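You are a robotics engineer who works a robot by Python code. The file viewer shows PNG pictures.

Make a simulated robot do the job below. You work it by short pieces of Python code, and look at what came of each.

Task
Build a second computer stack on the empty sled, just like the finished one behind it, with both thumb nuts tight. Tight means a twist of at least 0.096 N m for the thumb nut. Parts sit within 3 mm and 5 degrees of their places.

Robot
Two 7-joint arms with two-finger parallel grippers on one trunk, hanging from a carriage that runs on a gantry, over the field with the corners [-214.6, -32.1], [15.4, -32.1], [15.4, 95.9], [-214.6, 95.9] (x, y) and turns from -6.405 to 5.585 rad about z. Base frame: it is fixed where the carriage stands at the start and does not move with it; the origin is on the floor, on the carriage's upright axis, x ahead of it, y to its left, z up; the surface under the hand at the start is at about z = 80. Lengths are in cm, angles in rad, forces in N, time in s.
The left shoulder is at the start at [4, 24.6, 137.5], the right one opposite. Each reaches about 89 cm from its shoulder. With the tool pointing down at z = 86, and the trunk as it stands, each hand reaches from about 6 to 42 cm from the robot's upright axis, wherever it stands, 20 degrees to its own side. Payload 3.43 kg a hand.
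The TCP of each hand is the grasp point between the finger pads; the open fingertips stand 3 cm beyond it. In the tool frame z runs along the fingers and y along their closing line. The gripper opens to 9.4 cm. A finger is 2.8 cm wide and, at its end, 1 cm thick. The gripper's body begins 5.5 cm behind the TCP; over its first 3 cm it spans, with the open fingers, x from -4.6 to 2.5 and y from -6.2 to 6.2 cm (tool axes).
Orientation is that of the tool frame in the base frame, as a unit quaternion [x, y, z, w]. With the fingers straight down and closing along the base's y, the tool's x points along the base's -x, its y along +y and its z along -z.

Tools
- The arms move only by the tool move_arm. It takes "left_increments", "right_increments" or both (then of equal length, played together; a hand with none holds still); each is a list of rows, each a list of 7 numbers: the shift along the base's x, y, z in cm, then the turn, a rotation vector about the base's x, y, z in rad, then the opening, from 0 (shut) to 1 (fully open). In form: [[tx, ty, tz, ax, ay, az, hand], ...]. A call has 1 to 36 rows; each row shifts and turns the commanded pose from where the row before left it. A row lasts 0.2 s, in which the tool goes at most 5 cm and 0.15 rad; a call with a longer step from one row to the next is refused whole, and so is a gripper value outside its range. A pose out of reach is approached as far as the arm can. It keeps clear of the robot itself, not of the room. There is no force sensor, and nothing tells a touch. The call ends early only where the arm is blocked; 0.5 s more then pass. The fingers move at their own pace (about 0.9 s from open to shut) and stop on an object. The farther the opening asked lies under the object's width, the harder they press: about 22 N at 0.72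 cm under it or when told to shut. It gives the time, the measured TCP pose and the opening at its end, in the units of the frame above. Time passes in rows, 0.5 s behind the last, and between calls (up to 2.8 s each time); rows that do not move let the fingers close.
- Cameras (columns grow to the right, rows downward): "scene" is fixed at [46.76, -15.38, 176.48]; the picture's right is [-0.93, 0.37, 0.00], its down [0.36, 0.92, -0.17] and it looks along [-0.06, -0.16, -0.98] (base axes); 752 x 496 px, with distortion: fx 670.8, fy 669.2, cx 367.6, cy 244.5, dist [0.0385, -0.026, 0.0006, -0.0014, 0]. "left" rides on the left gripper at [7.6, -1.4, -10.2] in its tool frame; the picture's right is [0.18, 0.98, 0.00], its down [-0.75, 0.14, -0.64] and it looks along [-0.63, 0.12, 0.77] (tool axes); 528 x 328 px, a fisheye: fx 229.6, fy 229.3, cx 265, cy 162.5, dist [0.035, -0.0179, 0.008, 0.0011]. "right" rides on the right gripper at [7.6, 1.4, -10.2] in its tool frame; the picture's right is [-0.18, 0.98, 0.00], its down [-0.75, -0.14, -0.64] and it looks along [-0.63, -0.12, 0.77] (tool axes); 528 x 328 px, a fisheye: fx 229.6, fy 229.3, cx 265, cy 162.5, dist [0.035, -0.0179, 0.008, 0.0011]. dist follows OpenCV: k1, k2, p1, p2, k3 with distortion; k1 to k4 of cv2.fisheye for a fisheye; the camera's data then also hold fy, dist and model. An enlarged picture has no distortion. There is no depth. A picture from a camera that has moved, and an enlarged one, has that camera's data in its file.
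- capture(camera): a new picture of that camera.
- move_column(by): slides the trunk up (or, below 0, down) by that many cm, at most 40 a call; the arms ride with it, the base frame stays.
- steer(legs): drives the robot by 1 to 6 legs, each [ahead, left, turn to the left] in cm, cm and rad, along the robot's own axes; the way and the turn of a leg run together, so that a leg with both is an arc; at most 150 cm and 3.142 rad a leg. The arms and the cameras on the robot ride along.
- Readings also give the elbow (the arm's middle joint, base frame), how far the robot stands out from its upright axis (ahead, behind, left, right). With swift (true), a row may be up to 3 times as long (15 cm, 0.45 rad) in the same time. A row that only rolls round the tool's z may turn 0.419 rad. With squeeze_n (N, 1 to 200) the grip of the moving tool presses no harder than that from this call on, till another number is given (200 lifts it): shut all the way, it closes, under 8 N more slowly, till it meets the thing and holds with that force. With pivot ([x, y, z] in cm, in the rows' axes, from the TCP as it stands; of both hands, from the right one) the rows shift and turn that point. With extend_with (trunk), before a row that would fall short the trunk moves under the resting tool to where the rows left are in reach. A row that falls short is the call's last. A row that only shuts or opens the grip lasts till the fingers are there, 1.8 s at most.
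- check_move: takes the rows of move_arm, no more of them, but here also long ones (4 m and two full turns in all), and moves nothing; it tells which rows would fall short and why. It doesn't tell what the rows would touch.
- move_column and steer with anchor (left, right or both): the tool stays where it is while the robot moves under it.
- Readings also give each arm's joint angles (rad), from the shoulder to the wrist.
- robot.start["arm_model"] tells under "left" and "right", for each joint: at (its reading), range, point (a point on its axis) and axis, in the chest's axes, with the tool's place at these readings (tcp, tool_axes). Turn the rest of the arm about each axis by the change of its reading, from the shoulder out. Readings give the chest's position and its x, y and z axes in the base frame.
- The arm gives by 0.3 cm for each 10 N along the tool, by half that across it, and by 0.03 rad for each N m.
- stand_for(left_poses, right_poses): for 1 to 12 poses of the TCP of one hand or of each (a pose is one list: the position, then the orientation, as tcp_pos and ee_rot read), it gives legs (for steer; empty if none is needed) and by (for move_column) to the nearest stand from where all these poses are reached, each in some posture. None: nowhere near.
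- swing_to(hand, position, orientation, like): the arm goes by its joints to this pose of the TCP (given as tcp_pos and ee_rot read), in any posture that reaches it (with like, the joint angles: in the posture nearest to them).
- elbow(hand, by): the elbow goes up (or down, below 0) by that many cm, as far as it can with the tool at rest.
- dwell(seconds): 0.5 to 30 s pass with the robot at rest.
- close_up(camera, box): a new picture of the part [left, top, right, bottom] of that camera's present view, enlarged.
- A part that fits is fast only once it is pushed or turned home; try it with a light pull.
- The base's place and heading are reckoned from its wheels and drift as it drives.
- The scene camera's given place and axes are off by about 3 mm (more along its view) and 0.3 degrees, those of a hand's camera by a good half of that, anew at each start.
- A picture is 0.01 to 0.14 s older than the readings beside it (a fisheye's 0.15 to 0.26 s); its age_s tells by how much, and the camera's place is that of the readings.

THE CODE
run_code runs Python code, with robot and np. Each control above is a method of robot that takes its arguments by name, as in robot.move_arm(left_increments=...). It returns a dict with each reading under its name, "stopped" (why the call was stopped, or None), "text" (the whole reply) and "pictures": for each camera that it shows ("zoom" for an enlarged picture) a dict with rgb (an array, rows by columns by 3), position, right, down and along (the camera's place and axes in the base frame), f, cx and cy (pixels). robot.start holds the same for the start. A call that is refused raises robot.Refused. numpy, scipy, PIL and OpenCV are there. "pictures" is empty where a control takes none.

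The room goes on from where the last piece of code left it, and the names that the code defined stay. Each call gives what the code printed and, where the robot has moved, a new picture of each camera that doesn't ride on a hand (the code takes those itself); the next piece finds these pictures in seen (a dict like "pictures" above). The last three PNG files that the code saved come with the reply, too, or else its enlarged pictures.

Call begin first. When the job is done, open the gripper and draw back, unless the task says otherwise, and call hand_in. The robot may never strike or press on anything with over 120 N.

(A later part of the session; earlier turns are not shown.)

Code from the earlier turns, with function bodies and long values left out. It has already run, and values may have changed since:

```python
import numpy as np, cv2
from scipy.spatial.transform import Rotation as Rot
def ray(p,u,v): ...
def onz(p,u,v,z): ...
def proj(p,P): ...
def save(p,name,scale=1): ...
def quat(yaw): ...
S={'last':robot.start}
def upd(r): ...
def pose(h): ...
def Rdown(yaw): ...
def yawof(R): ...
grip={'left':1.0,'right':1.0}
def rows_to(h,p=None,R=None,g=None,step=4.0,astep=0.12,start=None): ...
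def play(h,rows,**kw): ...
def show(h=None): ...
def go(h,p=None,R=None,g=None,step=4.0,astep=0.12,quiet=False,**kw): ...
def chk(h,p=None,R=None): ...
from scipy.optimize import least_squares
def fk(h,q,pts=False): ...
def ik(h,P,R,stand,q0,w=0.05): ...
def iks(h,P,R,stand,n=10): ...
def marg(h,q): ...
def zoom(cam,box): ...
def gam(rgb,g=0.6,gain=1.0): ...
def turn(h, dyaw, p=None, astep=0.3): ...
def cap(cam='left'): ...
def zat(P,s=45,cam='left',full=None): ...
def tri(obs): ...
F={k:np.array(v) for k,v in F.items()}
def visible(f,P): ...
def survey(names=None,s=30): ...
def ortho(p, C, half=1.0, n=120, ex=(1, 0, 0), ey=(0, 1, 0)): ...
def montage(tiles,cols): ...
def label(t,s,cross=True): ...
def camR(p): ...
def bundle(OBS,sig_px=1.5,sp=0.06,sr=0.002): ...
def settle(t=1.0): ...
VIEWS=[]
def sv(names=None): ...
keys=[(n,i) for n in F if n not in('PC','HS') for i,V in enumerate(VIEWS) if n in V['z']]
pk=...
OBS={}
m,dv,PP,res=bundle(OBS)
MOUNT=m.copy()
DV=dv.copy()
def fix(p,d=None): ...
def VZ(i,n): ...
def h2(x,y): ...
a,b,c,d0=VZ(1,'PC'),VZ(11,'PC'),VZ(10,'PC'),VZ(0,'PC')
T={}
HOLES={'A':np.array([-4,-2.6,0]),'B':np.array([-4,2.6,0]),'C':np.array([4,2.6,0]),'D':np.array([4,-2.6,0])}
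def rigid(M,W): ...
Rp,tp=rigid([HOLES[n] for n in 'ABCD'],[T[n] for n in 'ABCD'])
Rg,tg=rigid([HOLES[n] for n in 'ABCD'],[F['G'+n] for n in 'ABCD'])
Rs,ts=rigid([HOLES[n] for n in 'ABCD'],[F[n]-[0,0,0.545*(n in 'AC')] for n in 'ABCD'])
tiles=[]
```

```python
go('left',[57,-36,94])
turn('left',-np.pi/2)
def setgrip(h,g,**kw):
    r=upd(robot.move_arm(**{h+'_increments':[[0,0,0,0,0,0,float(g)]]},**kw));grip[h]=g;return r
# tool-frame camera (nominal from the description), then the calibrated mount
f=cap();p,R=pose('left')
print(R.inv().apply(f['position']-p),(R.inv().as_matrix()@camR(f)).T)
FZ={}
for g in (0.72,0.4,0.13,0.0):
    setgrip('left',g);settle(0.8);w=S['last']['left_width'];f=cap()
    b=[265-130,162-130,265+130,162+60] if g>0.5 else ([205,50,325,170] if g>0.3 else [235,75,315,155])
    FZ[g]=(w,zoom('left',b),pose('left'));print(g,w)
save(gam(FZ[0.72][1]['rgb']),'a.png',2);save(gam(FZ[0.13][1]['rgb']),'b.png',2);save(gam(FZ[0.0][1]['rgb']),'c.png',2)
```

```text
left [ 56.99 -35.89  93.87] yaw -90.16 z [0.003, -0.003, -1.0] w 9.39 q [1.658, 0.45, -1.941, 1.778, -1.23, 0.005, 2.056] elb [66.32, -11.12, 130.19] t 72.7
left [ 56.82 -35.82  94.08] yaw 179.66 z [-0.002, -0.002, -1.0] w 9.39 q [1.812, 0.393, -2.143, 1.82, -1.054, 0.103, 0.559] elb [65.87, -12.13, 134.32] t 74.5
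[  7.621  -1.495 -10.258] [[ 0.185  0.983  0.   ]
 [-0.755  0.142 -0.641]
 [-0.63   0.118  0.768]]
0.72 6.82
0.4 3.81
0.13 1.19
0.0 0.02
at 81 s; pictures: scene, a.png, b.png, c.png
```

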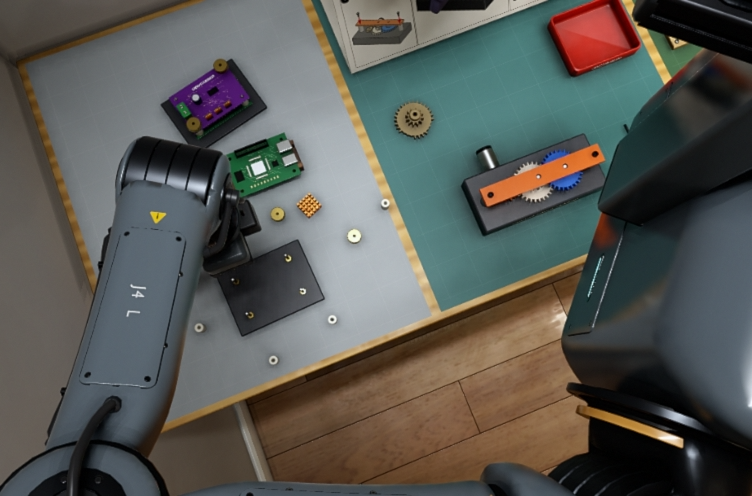

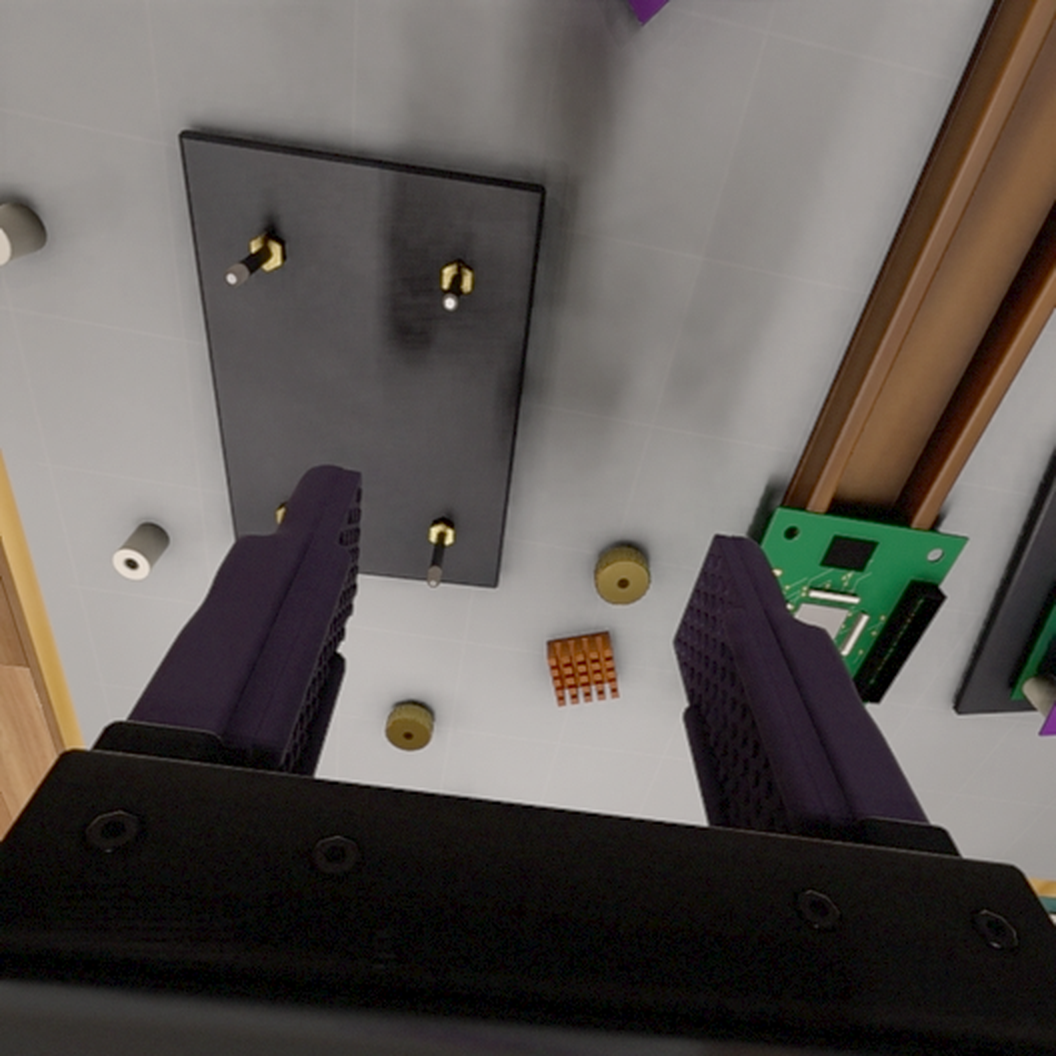

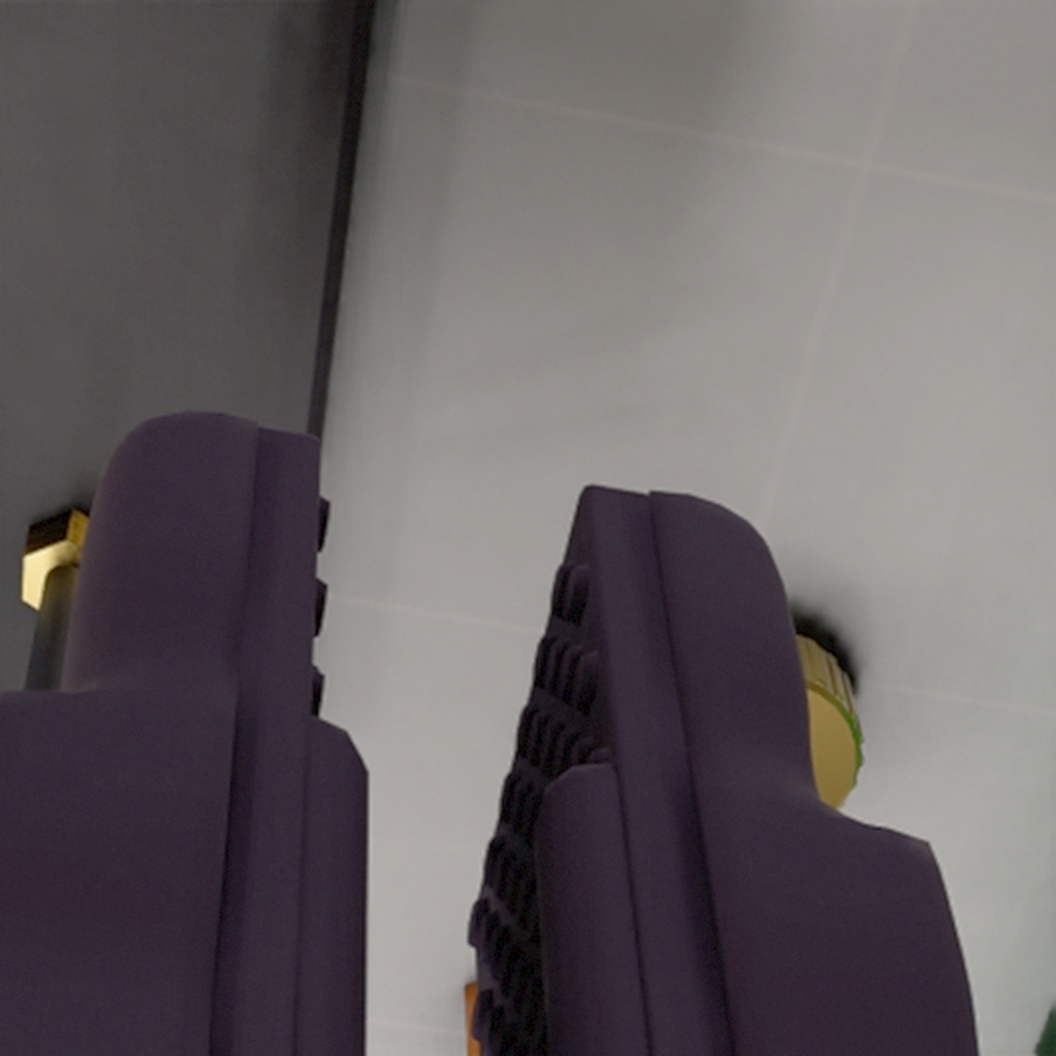

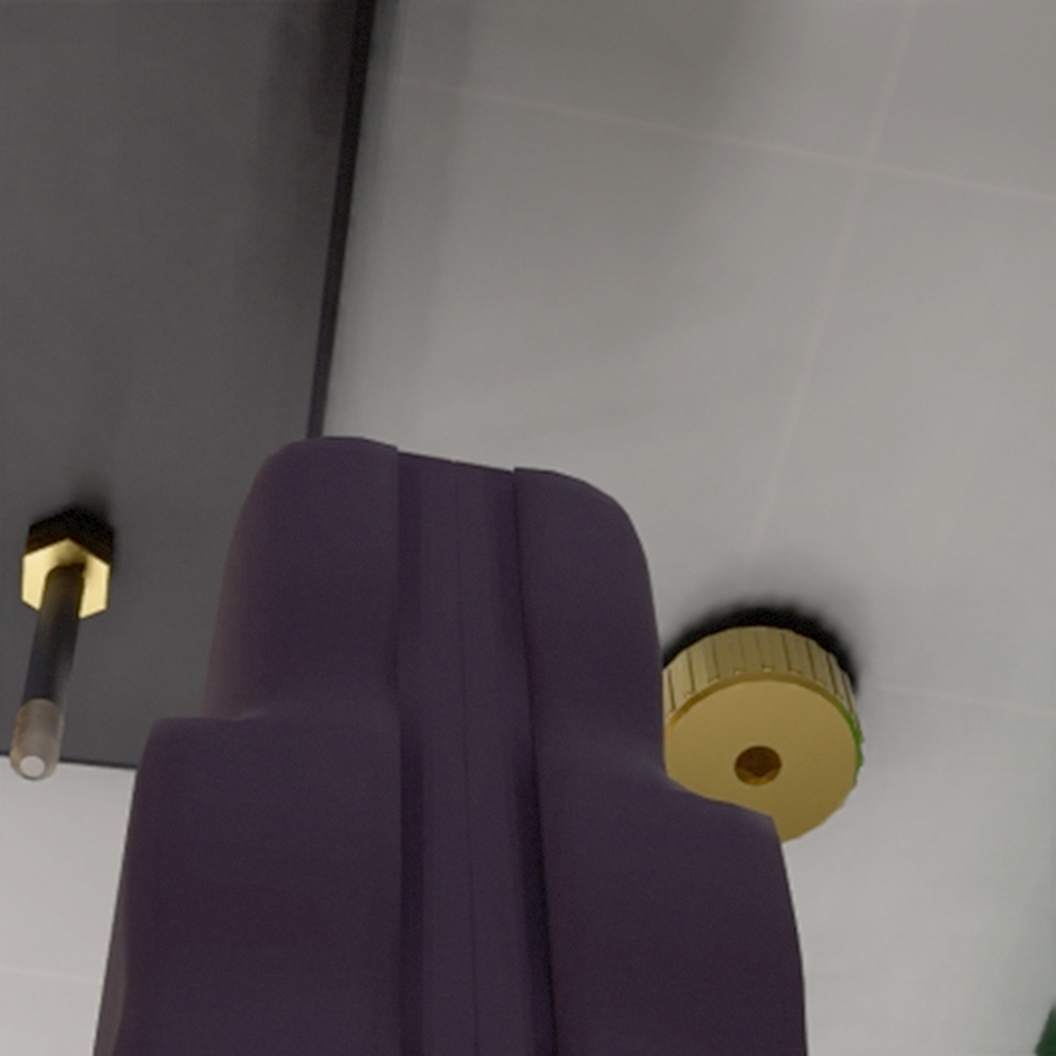

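```python
ds=np.array([V['tcp'][1].inv().apply(V['full']['position']-V['tcp'][0]) for V in VIEWS]);print(ds,ds.mean(0),ds.std(0))
Rs_=Rot.from_matrix([V['tcp'][1].inv().as_matrix()@camR(V['full']) for V in VIEWS]);Rnom=Rs_.mean();print(Rnom.as_matrix().T,np.degrees((Rs_*Rnom.inv()).as_rotvec()).std(0))
CAMP=ds.mean(0)+Rnom.apply(MOUNT[:3]);CAMR=(Rnom*Rot.from_rotvec(MOUNT[3:])).as_matrix();print(CAMP)
def intool(p):
    q=dict(p);q.update(position=CAMP.copy(),right=CAMR[:,0],down=CAMR[:,1],along=CAMR[:,2],fixed=True);return q
ob=[(0.72,-1,361,473),(0.13,-1,320,437),(0.0,-1,458,461),(0.72,1,716,535),(0.13,1,587,486)]
def f_(x):
    return np.concatenate([proj(intool(FZ[g][1]),[x[0],x[1]+s*(FZ[g][0]/2+x[3]),x[2]])-h2(u,v) for g,s,u,v in ob])
s=least_squares(f_,[1.4,0,3,0]);print(s.x,s.fun)
print('far corner',onz(intool(FZ[0.72][1]),*h2(675,642),s.x[2]))
```

```text
[[  7.726  -1.47  -10.232]
 [  7.747  -1.24  -10.162]
 [  7.808  -1.386 -10.069]
 [  7.74   -1.512 -10.239]
 [  7.671  -1.358 -10.305]
 [  7.563  -1.375 -10.126]
 [  7.623  -1.375 -10.3  ]
 [  7.52   -1.37  -10.17 ]
 [  7.57   -1.31  -10.35 ]
 [  7.694  -1.434 -10.134]
 [  7.676  -1.343 -10.114]
 [  7.727  -1.553 -10.196]] [  7.672  -1.394 -10.2  ] [0.083 0.083 0.083]
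[[ 0.184  0.983 -0.001]
 [-0.753  0.14  -0.643]
 [-0.631  0.118  0.766]] [0.08  0.084 0.074]
[  7.743  -1.522 -10.199]
[ 1.586 -0.009  2.582  0.044] [-1.515 -0.657  5.112  1.501 -4.918 -0.325  2.416 -0.354 -0.429 -0.922]
far corner [-1.052  3.377  2.582]
at 81 s; pictures: none, as the robot has not moved
```

```python
from scipy import ndimage as ndi
CAMP=np.array([7.66,-1.4,-10.2])+Rnom.apply(MOUNT[:3])
def fitc(p,C,r,search=0.35,ex=(1,0,0),ey=(0,1,0),ppc=100,arc=None,sign=0,rs=None):
    # best circle of radius r in the plane through C; returns 3D centre, score, tile
    half=r+search+0.12;n=int(2*half*ppc)|1
    im=gam(ortho(p,C,half,n,ex,ey)).astype(np.float32);s=(n-1)/(2*half);c0=(n-1)/2
    g=cv2.GaussianBlur(im,(0,0),1.0)
    gx=cv2.Sobel(g,cv2.CV_32F,1,0,ksize=3)/8;gy=cv2.Sobel(g,cv2.CV_32F,0,1,ksize=3)/8
    th=np.linspace(0,2*np.pi,72,endpoint=False) if arc is None else np.linspace(arc[0],arc[1],60)
    cs,sn=np.cos(th),-np.sin(th)
    def score(X,Y,rr):
        u=(X[...,None]+rr*s*cs).astype(np.float32).reshape(-1,len(th));v=(Y[...,None]+rr*s*sn).astype(np.float32).reshape(-1,len(th))
        a=cv2.remap(gx,u,v,cv2.INTER_LINEAR);b=cv2.remap(gy,u,v,cv2.INTER_LINEAR)
        rad=a*cs[None,:,None]+b*sn[None,:,None]
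        val=np.linalg.norm(rad,axis=2) if sign==0 else np.maximum(sign*rad.mean(2),0)
        return np.sqrt(val).mean(1).reshape(X.shape)
    best=None
    for rr in (rs if rs is not None else [r]):
        t=np.arange(-search*s,search*s+.1,1.0);X,Y=np.meshgrid(c0+t,c0+t);sc_=score(X,Y,rr);k=np.unravel_index(sc_.argmax(),sc_.shape)
        t=np.arange(-1,1.01,.2);X,Y=np.meshgrid(X[k]+t,Y[k]+t);sc_=score(X,Y,rr);k=np.unravel_index(sc_.argmax(),sc_.shape)
        if best is None or sc_[k]>best[0]: best=(sc_[k],X[k],Y[k],rr)
    b,x,y,rr=best
    P=np.array(C,float)+(x-c0)/s*np.array(ex)-(y-c0)/s*np.array(ey)
    tile=cv2.resize(im.astype(np.uint8),(180,180),interpolation=cv2.INTER_CUBIC);k=180/n
    for a in th[::3]: cv2.circle(tile,(int(round((x+rr*s*np.cos(a)+.5)*k-.5)),int(round((y-rr*s*np.sin(a)+.5)*k-.5))),0,(255,0,0),-1)
    cv2.drawMarker(tile,(90,90),(0,255,255),cv2.MARKER_CROSS,6,1)
    fitc.r=rr
    return P,b,tile
setgrip('left',0.9)
go('left',[50.35,-47.83,88.5],Rdown(np.pi+np.radians(0.64)));settle();show('left')
f=fix(cap());tiles=[]
for n in ('GA','GB','GC','GD'):
    z=fix(zat(F[n],30,full=f));P,b,t=fitc(z,F[n],0.25,rs=[0.24,0.25,0.26,0.27]);print(n,P-F[n],b,fitc.r);tiles.append(t)
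save(montage(tiles,4),'m.png')
Zg=fix(zat(tg,80,full=f));save(gam(Zg['rgb']),'z.png',2)
save(gam(ortho(Zg,tg,5.5,1101,Rg.apply([1,0,0]),Rg.apply([0,1,0]))),'o.png')
```

```text
left [ 49.92 -47.77  88.47] yaw -179.31 z [0.004, 0.002, -1.0] w 8.5 q [1.616, -0.021, -2.117, 1.347, -1.045, 0.155, 0.583] elb [57.51, -23.82, 128.93] t 83.5
left [ 50.03 -47.88  88.46] yaw -179.31 z [0.004, 0.0, -1.0] w 8.5 q [1.616, -0.019, -2.117, 1.351, -1.044, 0.154, 0.585] elb [57.51, -23.82, 128.93] t 84.5
GA [-0.026  0.02   0.   ] 5.2686887229357104 0.26
GB [-0.018 -0.004  0.   ] 5.274500135261814 0.26
GC [-0.038 -0.006  0.   ] 4.021346757439842 0.24
GD [-0.074  0.006  0.   ] 4.502680682143263 0.26
at 84 s; pictures: scene, m.png, z.png, o.png
```

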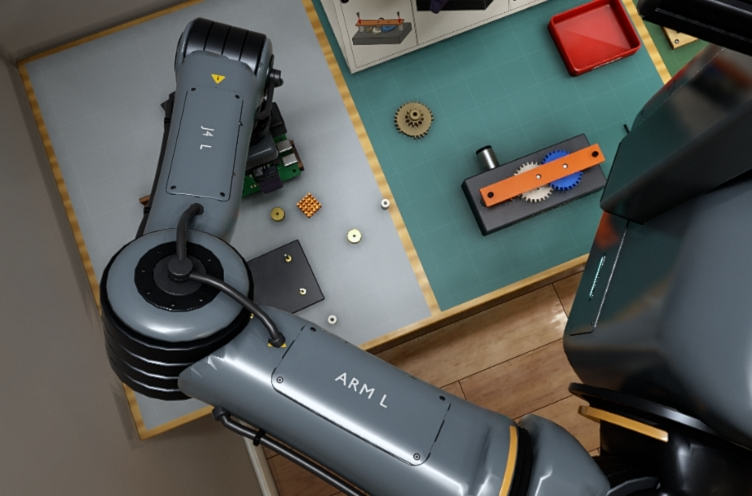

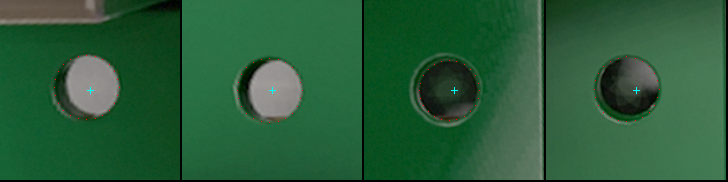

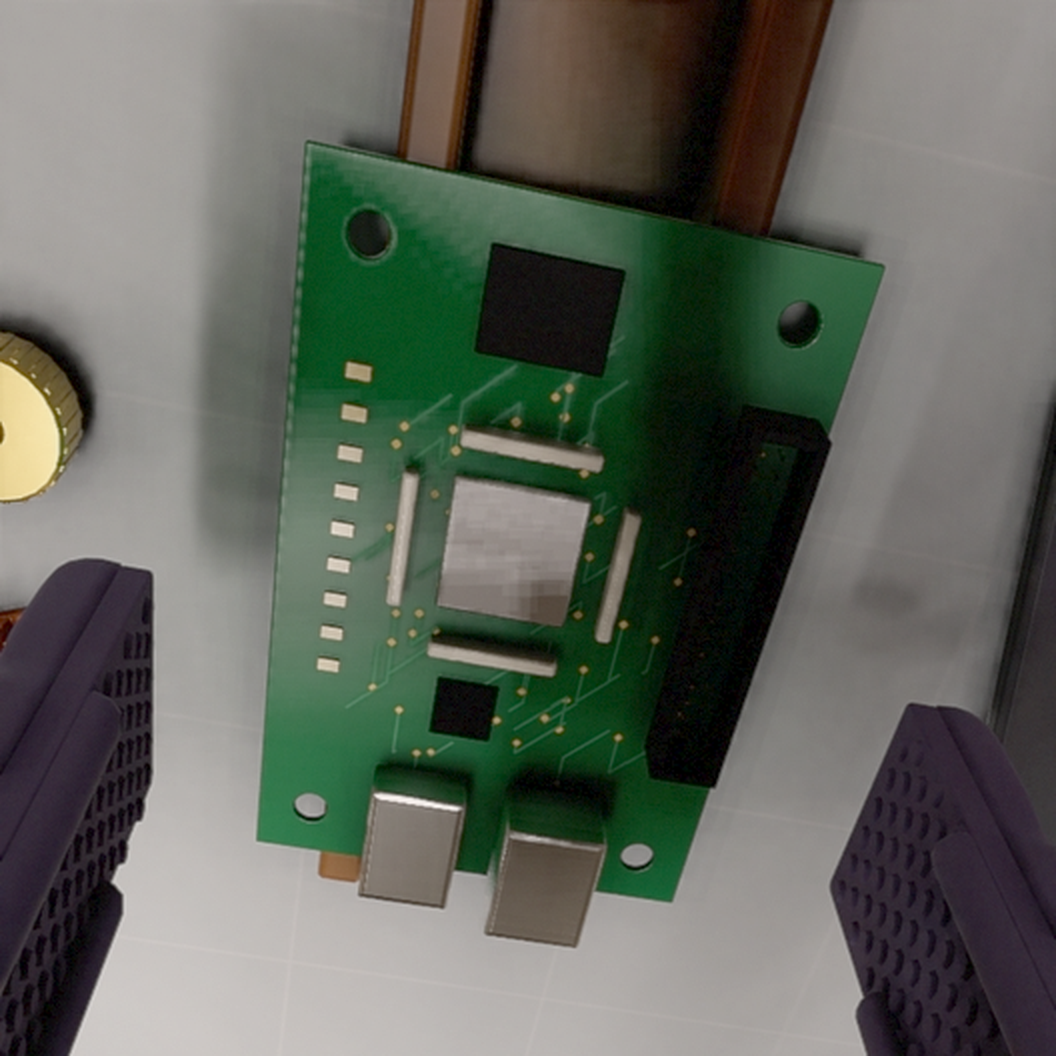

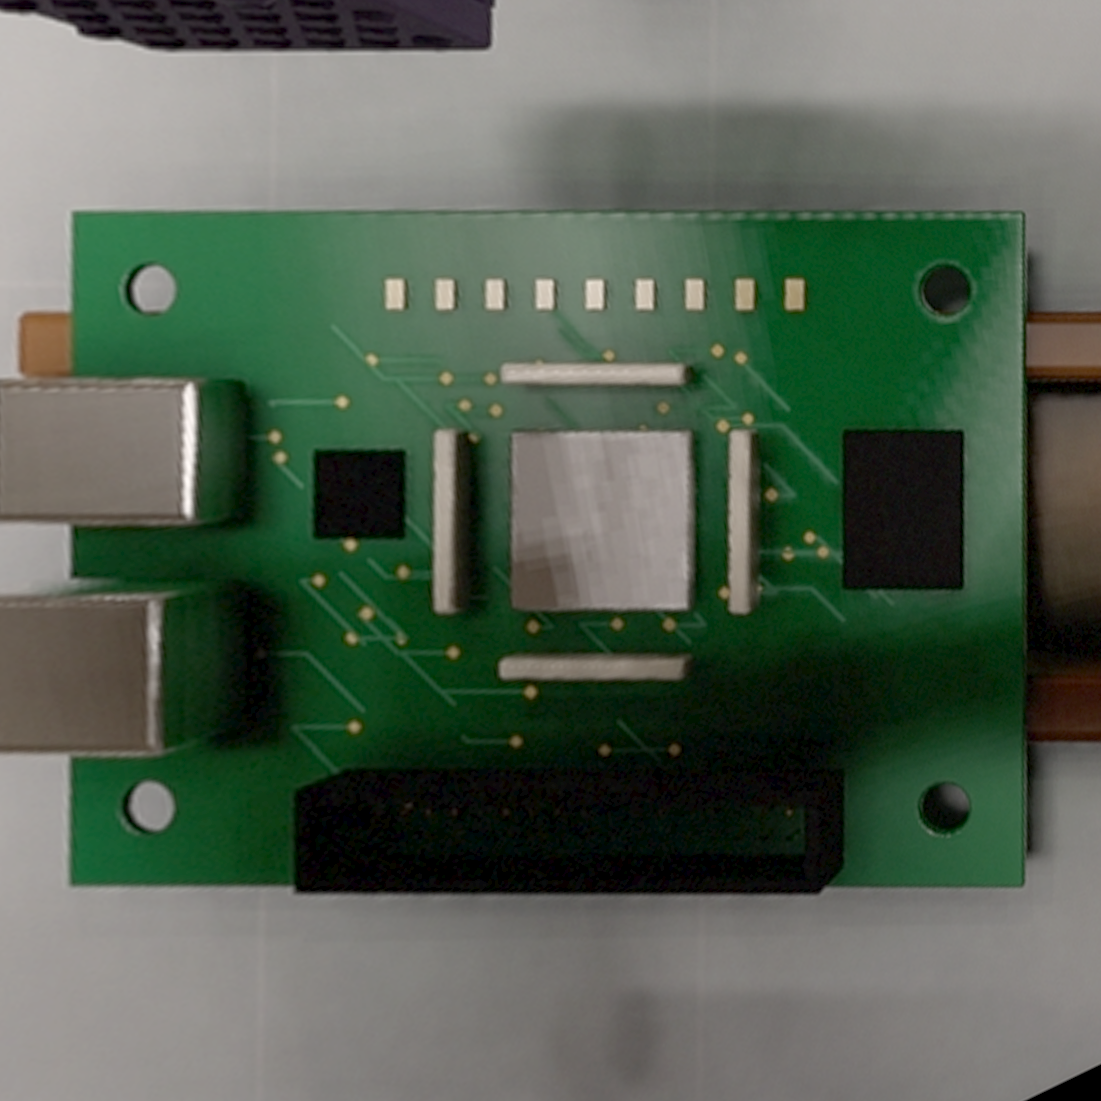

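```python
GT=ortho(Zg,tg,5.5,1101,Rg.apply([1,0,0]),Rg.apply([0,1,0]))
def tcp_from_cam(f):
    Rw=np.array([f['right'],f['down'],f['along']]).T@CAMR.T
    return np.array(f['position'])-Rw@CAMP,Rot.from_matrix(Rw)
def est():
    p,R=pose('left');p2,R2=tcp_from_cam(fix(cap()))
    return (p+p2)/2,Rot.from_quat([R.as_quat(),R2.as_quat()]).mean()
def rel(dp,rv=(0,0,0),g=None,step=1.0,astep=0.08,t=0.6,h='left',**kw):
    dp=np.array(dp,float);rv=np.array(rv,float)
    n=int(max(1,np.ceil(np.linalg.norm(dp)/step),np.ceil(np.linalg.norm(rv)/astep)))
    gg=grip[h] if g is None else g
    r=play(h,[list(map(float,list(dp/n)+list(rv/n)+[gg]))]*n,**kw)
    if t: settle(t)
    return r
def goc(p,R,step=2.0,it=3,tol=0.07,verbose=True):
    for k in range(it):
        p0,R0=est();dp=np.array(p)-p0;rv=(R*R0.inv()).as_rotvec()
        if np.abs(dp).max()<tol and np.linalg.norm(rv)<0.005: break
        rel(dp,rv,step=step,astep=0.1)
    p0,R0=est()
    if verbose: print('at',p0,'err',p0-np.array(p),'rot err deg',np.degrees((R0*R.inv()).as_rotvec()))
    return p0,R0
Rgg=Rdown(np.pi+np.radians(0.64))
goc([50.35,-47.83,86.2],Rgg)
goc([50.35,-47.83,84.6],Rgg,step=0.8)
f=fix(cap());save(f,'l.png',2)
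z=fix(zat(tg,105,full=f));save(gam(z['rgb']),'z.png',2)
tiles=[]
for n in ('GA','GB','GC','GD'):
    z=fix(zat(F[n],30,full=f));P,b,t=fitc(z,F[n],0.26);print(n,P-F[n],b,fitc.r);tiles.append(t)
```

```text
at [ 50.398 -47.8    86.251] err [0.048 0.03  0.051] rot err deg [0.104 0.206 0.064]
at [ 50.456 -47.748  84.593] err [ 0.106  0.082 -0.007] rot err deg [-0.125 -0.351  0.047]
GA [0.008 0.048 0.   ] 5.562568701487261 0.26
GB [0.034 0.052 0.   ] 5.5750550036600135 0.26
GC [0.016 0.06  0.   ] 3.9514583882466607 0.26
GD [0.008 0.024 0.   ] 4.560717439643046 0.26
at 91 s; pictures: scene, l.png, z.png
```

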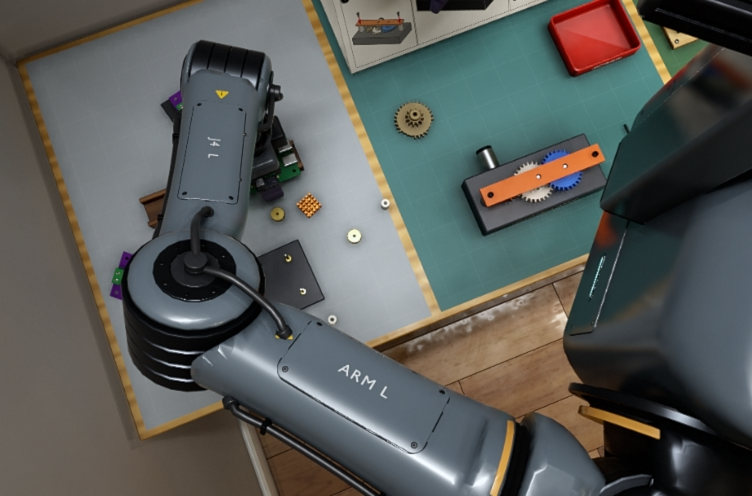

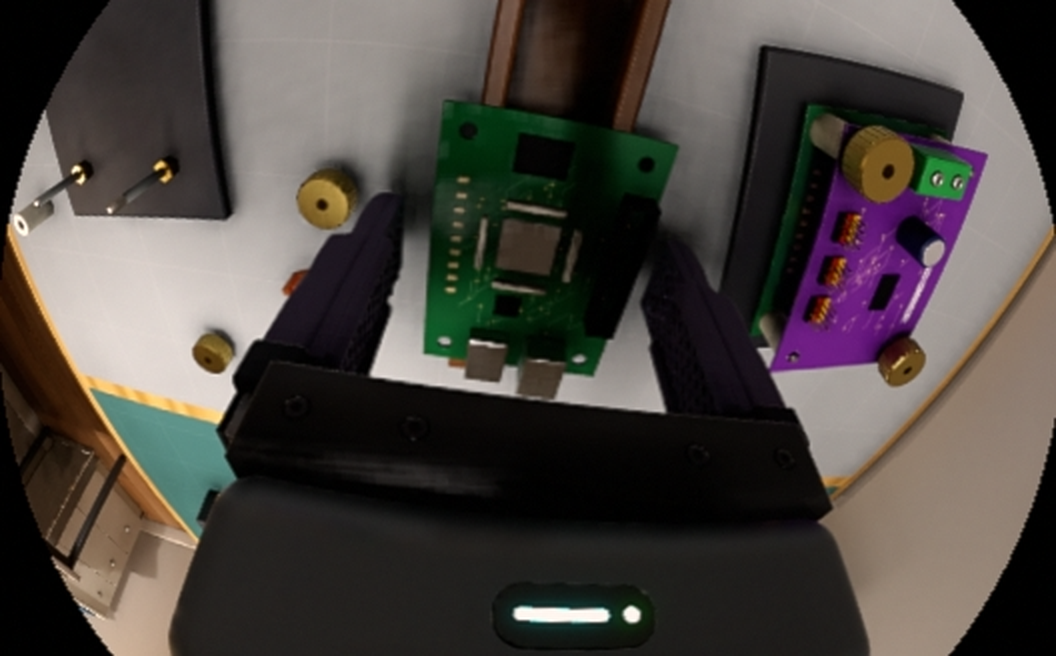

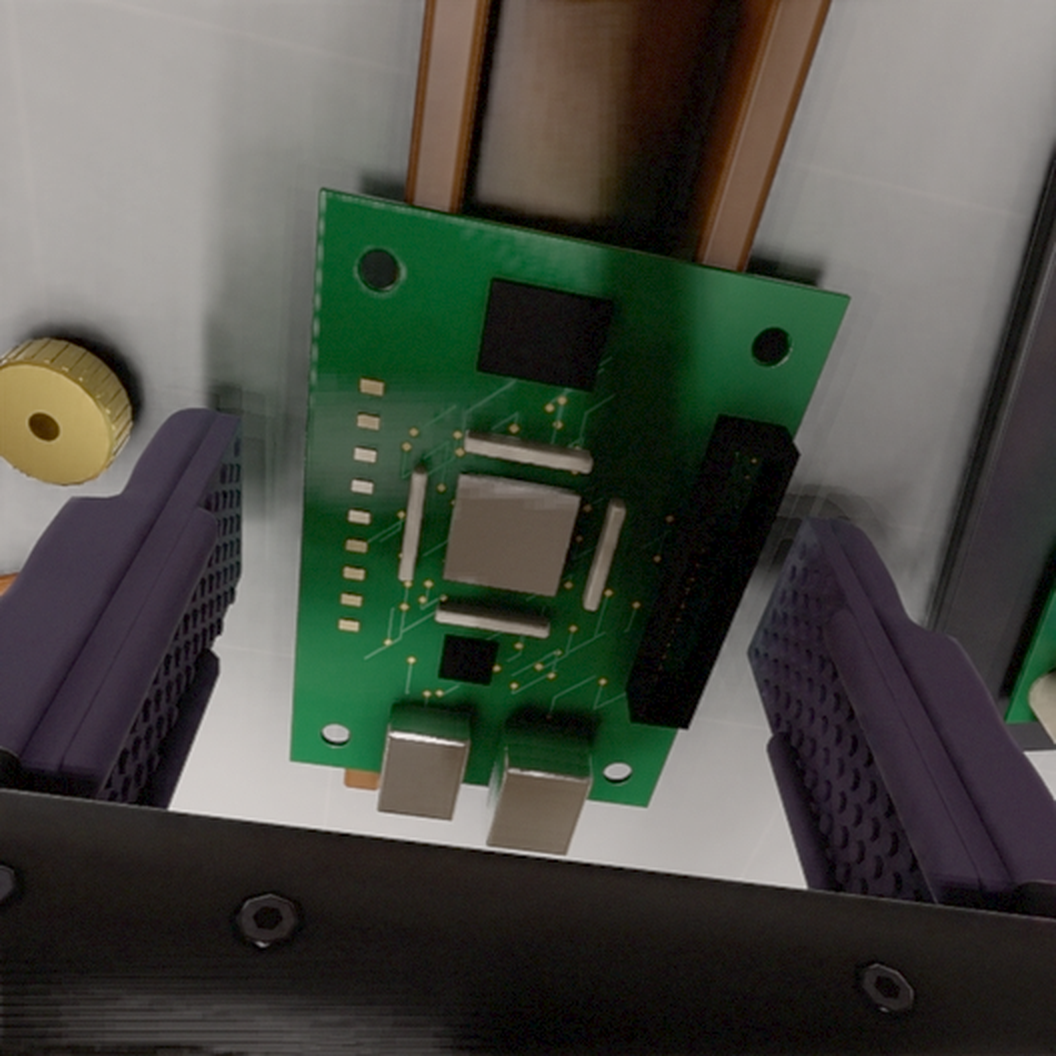

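```python
def zt(Pt,s=30,f=None):
    # zoom at a point given in the tool frame; picture returned in tool frame
    f=intool(f if f is not None else cap())
    return intool(zat(Pt,s,full=f))
def pnp(model,obs,R0,t0,wr=None):
    def f_(x):
        R=Rot.from_rotvec(x[:3])*R0
        r=np.concatenate([proj(p,R.apply(M)+x[3:])-uv for M,(p,uv) in zip(model,obs)])
        return r if wr is None else np.r_[r,x[:3]*wr]
    s=least_squares(f_,np.r_[0,0,0,t0]);return Rot.from_rotvec(s.x[:3])*R0,s.x[3:],np.sqrt(np.mean(s.fun[:2*len(obs)]**2))
def board_in_tool(R0,t0,names='ABCD',r=0.26,search=0.35,name='m.png'):
    f=cap();zs={n:zt(R0.apply(HOLES[n])+t0,30,f) for n in names}
    for it in range(2):
        obs=[];tiles=[]
        for n in names:
            P,b,t=fitc(zs[n],R0.apply(HOLES[n])+t0,r,search if it==0 else 0.15,R0.apply([1,0,0]),R0.apply([0,1,0]));obs.append((zs[n],proj(zs[n],P)));tiles.append(label(t,n,False))
        R0,t0,e=pnp([HOLES[n] for n in names],obs,R0,t0)
    save(montage(tiles,4),name)
    print('board in tool t',t0,'rot vs square',np.degrees((R0*RB0.inv()).as_rotvec()),'rms px %.2f'%e)
    return R0,t0
RB0=Rot.from_euler('x',np.pi)   # board frame in tool frame when camera is on the +x side
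Rb,tb=board_in_tool(RB0,np.array([0,0,2.48]))
setgrip('left',0.76);setgrip('left',0.0);settle();show('left')
Rb,tb=board_in_tool(Rb,tb)
z=zt(tb,105);save(gam(z['rgb']),'z.png',2)
```

```text
board in tool t [-0.077  0.079  2.426] rot vs square [-0.026 -0.116  0.053] rms px 0.07
left [ 50.46 -47.81  84.62] yaw -179.31 z [0.006, -0.004, -1.0] w 6.73 q [1.539, -0.04, -2.155, 1.267, -1.002, 0.127, 0.543] elb [57.25, -23.82, 126.1] t 93.7
board in tool t [-0.078  0.004  2.428] rot vs square [-0.011 -0.113  0.021] rms px 0.05
at 94 s; pictures: scene, m.png, z.png
```

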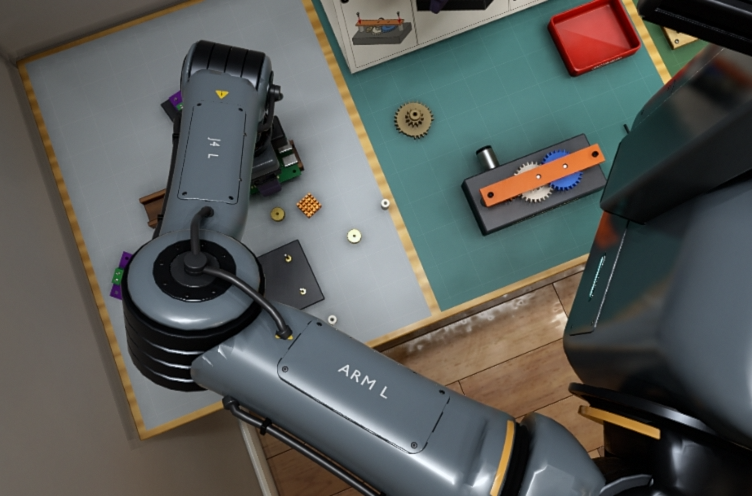

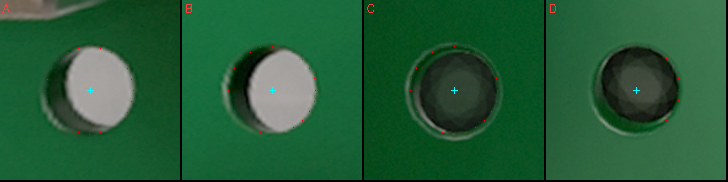

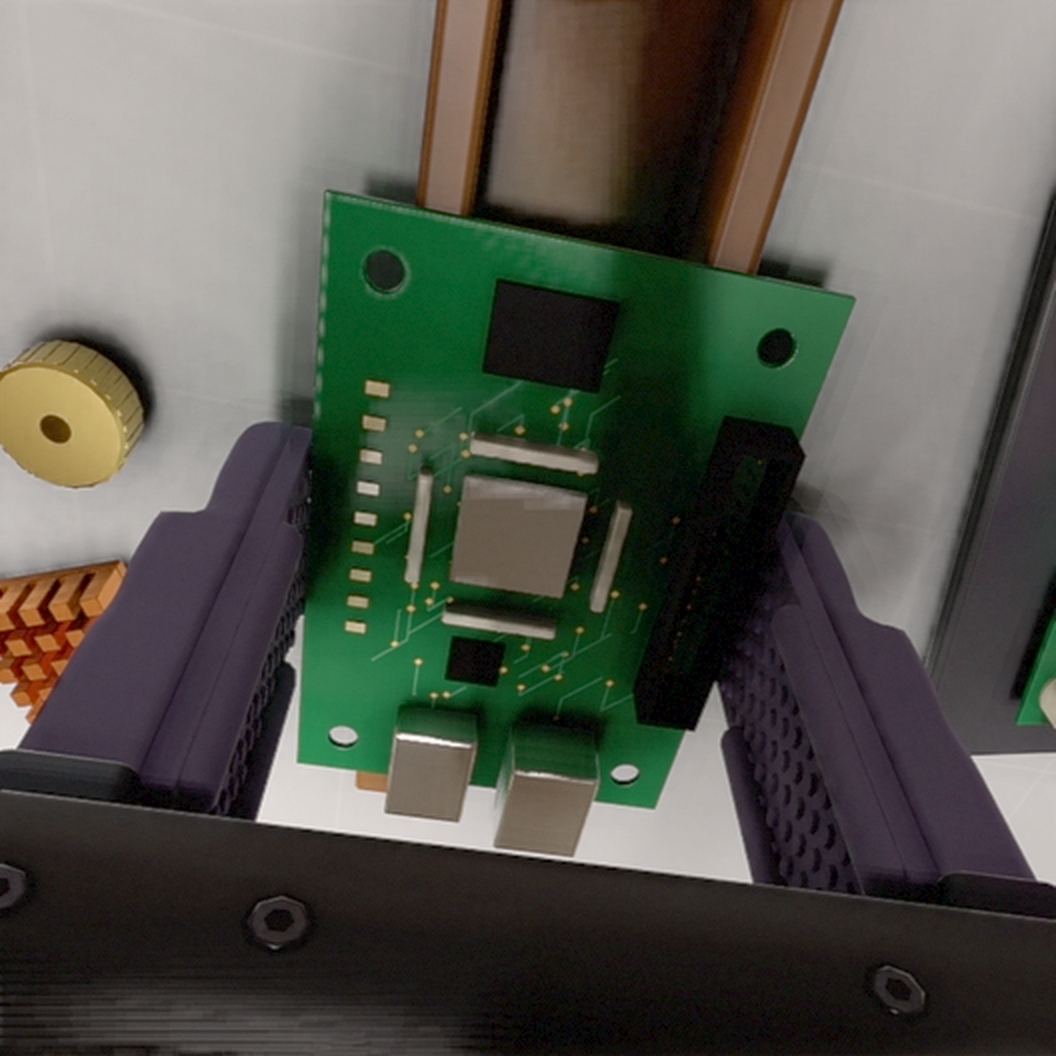

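```python
rel([0,0,1.5],step=0.5);rel([0,0,4.5],step=1.5)
Rss=Rdown(np.pi+np.radians(3.0))
goc([49.5,-31.2,90.0],Rss,step=3)
Rb,tb=board_in_tool(Rb,tb)
f=fix(cap());save(f,'l.png',2)
z=fix(zat([59.5,-30.7,81],75,full=f));Zs1=z
Rs=Rot.from_euler('z',np.radians(3.0));SC=np.array([55.533,-30.872,0])
save(gam(ortho(z,SC+Rs.apply([3,0,0])+[0,0,80.66],6,1081,Rs.apply([1,0,0]),Rs.apply([0,1,0]))),'o.png')
```

```text
at [ 49.547 -31.149  89.979] err [ 0.047  0.051 -0.021] rot err deg [-0.135  0.081 -0.056]
board in tool t [-0.087  0.01   2.46 ] rot vs square [ 0.021 -0.46   0.081] rms px 0.43
at 99 s; pictures: scene, m.png, l.png, o.png
```

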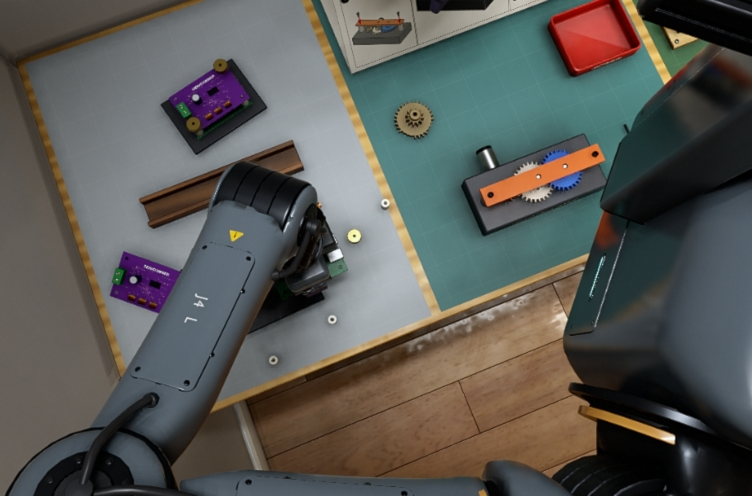

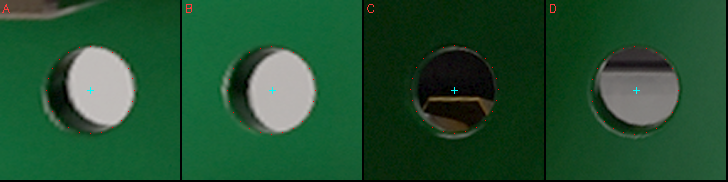

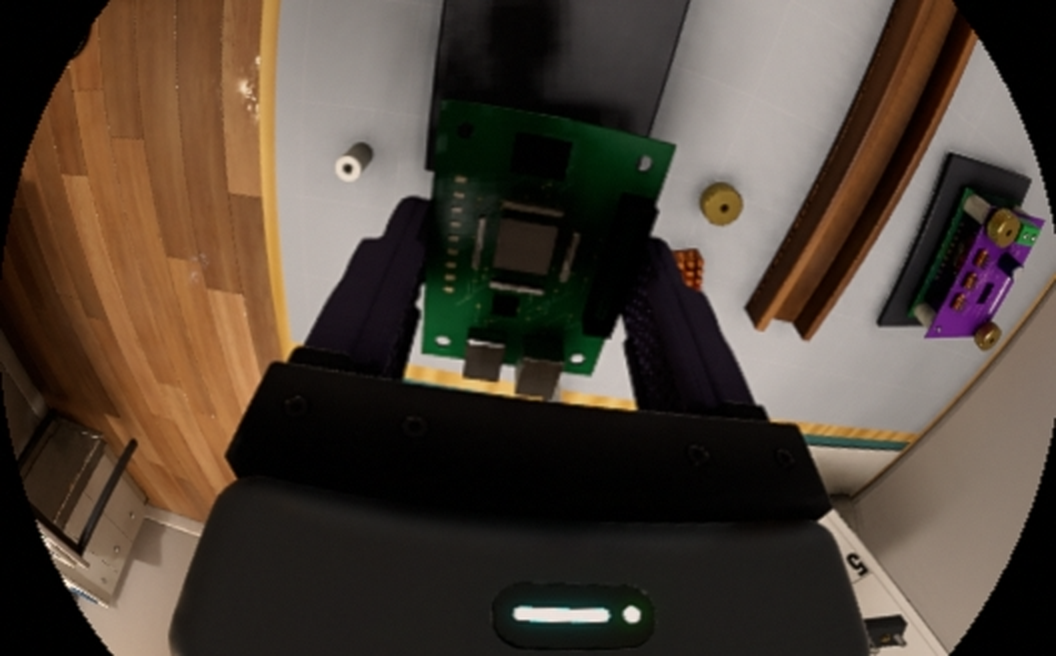

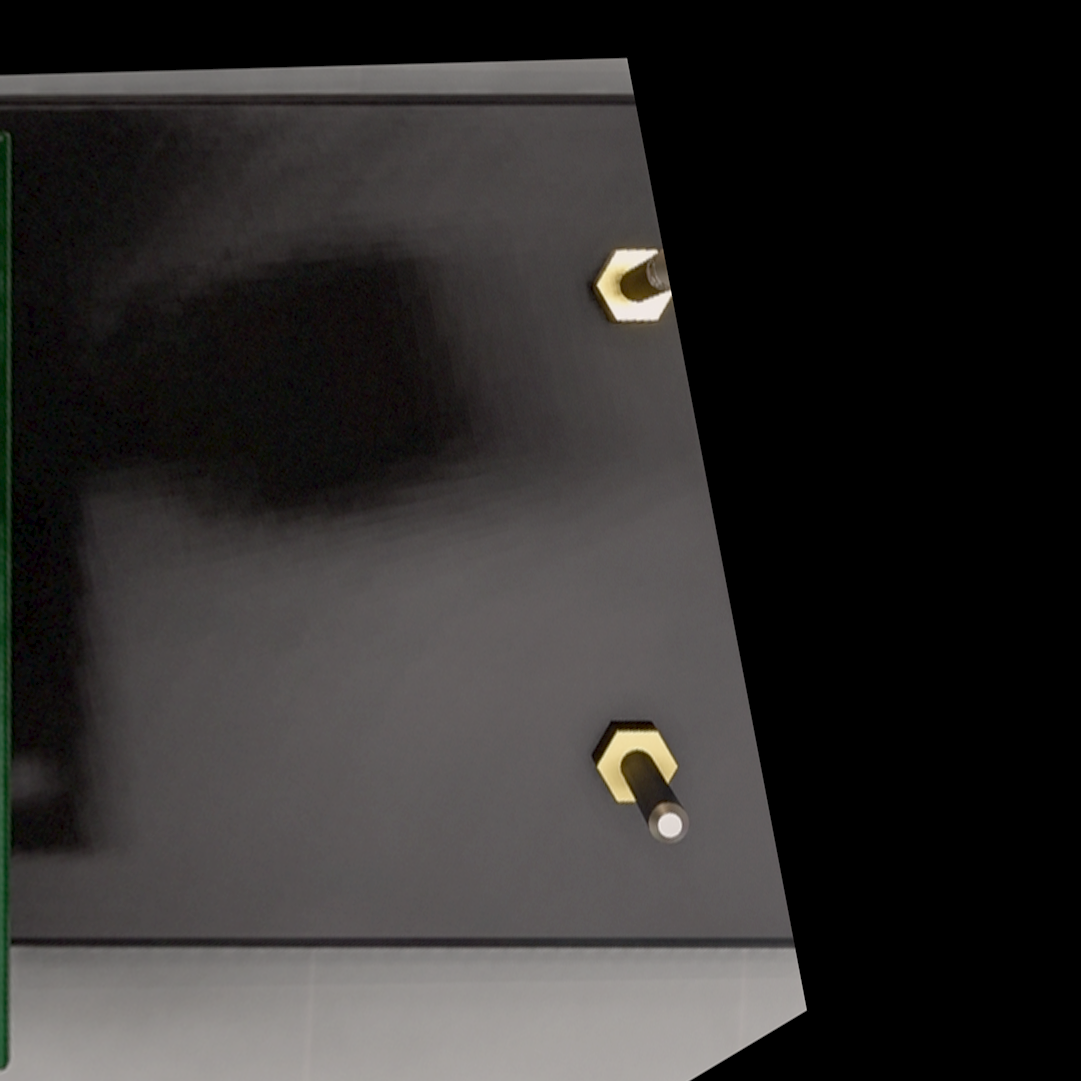

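```python
RAD={'N':0.225,'S':0.6,'G':0.26}
def fitm(z,n,P,search=0.12):
    if n[0]=='N': return fitc(z,P,0.225,search,sign=1)
    if n[0]=='S': return fitc(z,P,0.6,search,sign=-1)
    if n[0]=='G': return fitc(z,P,0.26,search)
    return fitc(z,P,0.1,search)
tiles=[];OB2={}
for n in F:
    if n in('PC','HS'): continue
    for i,V in enumerate(VIEWS):
        if n in V['z'] and ((n,i) in OBS or n[0] in 'NS'):
            z=VZ(i,n)
            P,b,t=fitm(z,n,F[n],0.3 if i==4 else (0.05 if n in 'ABCD' else 0.12));OB2[(n,i)]=proj(z,P)
            if n[0] in 'NS': tiles.append(label(cv2.resize(t,(120,120),interpolation=cv2.INTER_AREA),f'{n}v{i} {b:.1f}',False))
m2,dv2,PP2,res=bundle(OB2,sig_px=0.7)
print('mount',m2[:3],np.degrees(m2[3:]));
for n in PP2: print(n,PP2[n],PP2[n]-F[n])
print(np.sqrt(np.mean([r@r for r in res.values()])),{k:r for k,r in res.items() if r@r>2})
save(montage(tiles,10),'m.png')
```

```text
mount [-0.107 -0.075 -0.062] [-0.002  0.112  0.056]
A [ 51.678 -33.668  84.387] [-0.003  0.004  0.031]
B [ 51.412 -28.477  83.833] [-0.     0.011  0.005]
C [ 59.395 -28.076  84.403] [ 0.013 -0.004  0.024]
D [ 59.665 -33.252  83.851] [0.007 0.003 0.032]
GA [ 46.376 -50.455  82.141] [0.006 0.023 0.035]
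GB [ 46.32  -45.254  82.144] [-0.     0.019  0.014]
GC [ 54.314 -45.17   82.146] [-0.013  0.015  0.015]
GD [ 54.369 -50.368  82.133] [-0.015  0.011  0.031]
N1 [ 50.845 -40.408  81.202] [-0.002  0.002  0.005]
N2 [ 41.721 -33.267  81.191] [0.004 0.013 0.007]
S1 [ 35.823 -35.976  81.866] [0.002 0.017 0.033]
S2 [ 48.975 -23.214  81.908] [0.002 0.026 0.023]
S3 [ 58.517 -21.011  81.898] [ 0.013 -0.023  0.078]
S4 [ 66.515 -29.032  81.906] [0.004 0.002 0.036]
0.8960049410399751 {('C', 10): array([-0.85 , -5.062]), ('D', 2): array([-4.913, -1.965])}
at 99 s; pictures: m.png
```

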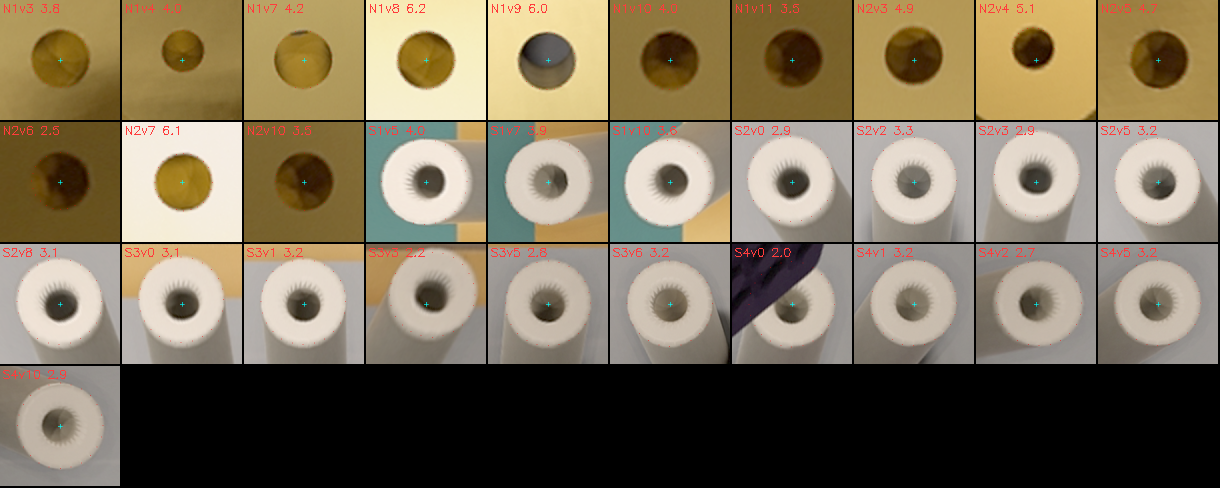

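```python
for n in PP2: F[n]=PP2[n].copy()
Rs,ts=rigid([HOLES[n] for n in 'ABCD'],[F[n]-[0,0,0.55*(n in 'AC')] for n in 'ABCD']);print('sled',Rs.as_euler('ZYX',degrees=True),ts)
SYAW=Rs.as_euler('ZYX')[0];Rs=Rot.from_euler('z',SYAW);SC=np.array([ts[0],ts[1],0])
def posed(z,p,R):
    q=dict(z);M=R.as_matrix()@CAMR;q.update(position=np.array(p)+R.apply(CAMP),right=M[:,0],down=M[:,1],along=M[:,2],fixed=True);return q
def selfloc(names,name='s.png',verbose=True,search=0.3):
    p0,R0=est();f=cap();ff=posed(f,p0,R0)
    zs={n:zat(F[n],30,full=ff) for n in names};p,R=p0,R0
    for it in range(2):
        obs={};tiles=[]
        for n in names:
            z=posed(zs[n],p,R);P,b,t=fitm(z,n,F[n],search if it==0 else 0.1);obs[n]=proj(z,P);tiles.append(label(t,f'{n} {b:.1f}',False))
        def f_(x):
            R=Rot.from_rotvec(x[3:])*R0
            return np.r_[np.concatenate([proj(posed(zs[n],p0+x[:3],R),F[n])-obs[n] for n in names])/1.0,x[:3]/0.12,x[3:]/0.0015]
        s=least_squares(f_,np.zeros(6),loss='soft_l1');p=p0+s.x[:3];R=Rot.from_rotvec(s.x[3:])*R0
    if name: save(montage(tiles,len(tiles)),name)
    if verbose: print('vis tcp',p,'vs readings',s.x[:3],np.degrees(s.x[3:]),'res',s.fun[:2*len(names)].round(1))
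    return p,R
def hole_err(p,R,Rb,tb):
    E=np.array([p+R.apply(Rb.apply(HOLES[n])+tb)-(SC+Rs.apply(HOLES[n])) for n in 'ABCD'])
    Rw=R*Rb;rv=(Rs*Rw.inv()).as_rotvec()
    print('holes minus studs (xy) and top z\n',E,'turn needed deg',np.degrees(rv));return E,rv
Rb=Rot.from_rotvec(np.radians([-0.011,-0.2,0.03]))*RB0;tb=np.array([-0.08,0.005,2.435])
goc(SC+[0.08,0,88.3],Rdown(np.pi+SYAW),step=2)
f=fix(cap());save(f,'l.png',2)
p,R=selfloc(['S3','S2','N1'])
E,rv=hole_err(p,R,Rb,tb)
```

```text
sled [ 2.939 -0.122 -0.008] [ 55.538 -30.868  83.843]
at [ 55.546 -30.906  88.403] err [-0.072 -0.038  0.103] rot err deg [-0.064  0.056  0.016]
vis tcp [ 55.636 -30.755  88.362] vs readings [ 0.09   0.152 -0.041] [-0.104 -0.064 -0.041] res [-1.6  0.1  2.9 -3.4 -0.2  1.2]
holes minus studs (xy) and top z
 [[ 0.016  0.101 85.949]
 [ 0.021  0.101 85.933]
 [ 0.021  0.094 85.905]
 [ 0.016  0.093 85.921]] turn needed deg [ 0.189 -0.191  0.055]
at 103 s; pictures: scene, l.png, s.png
```

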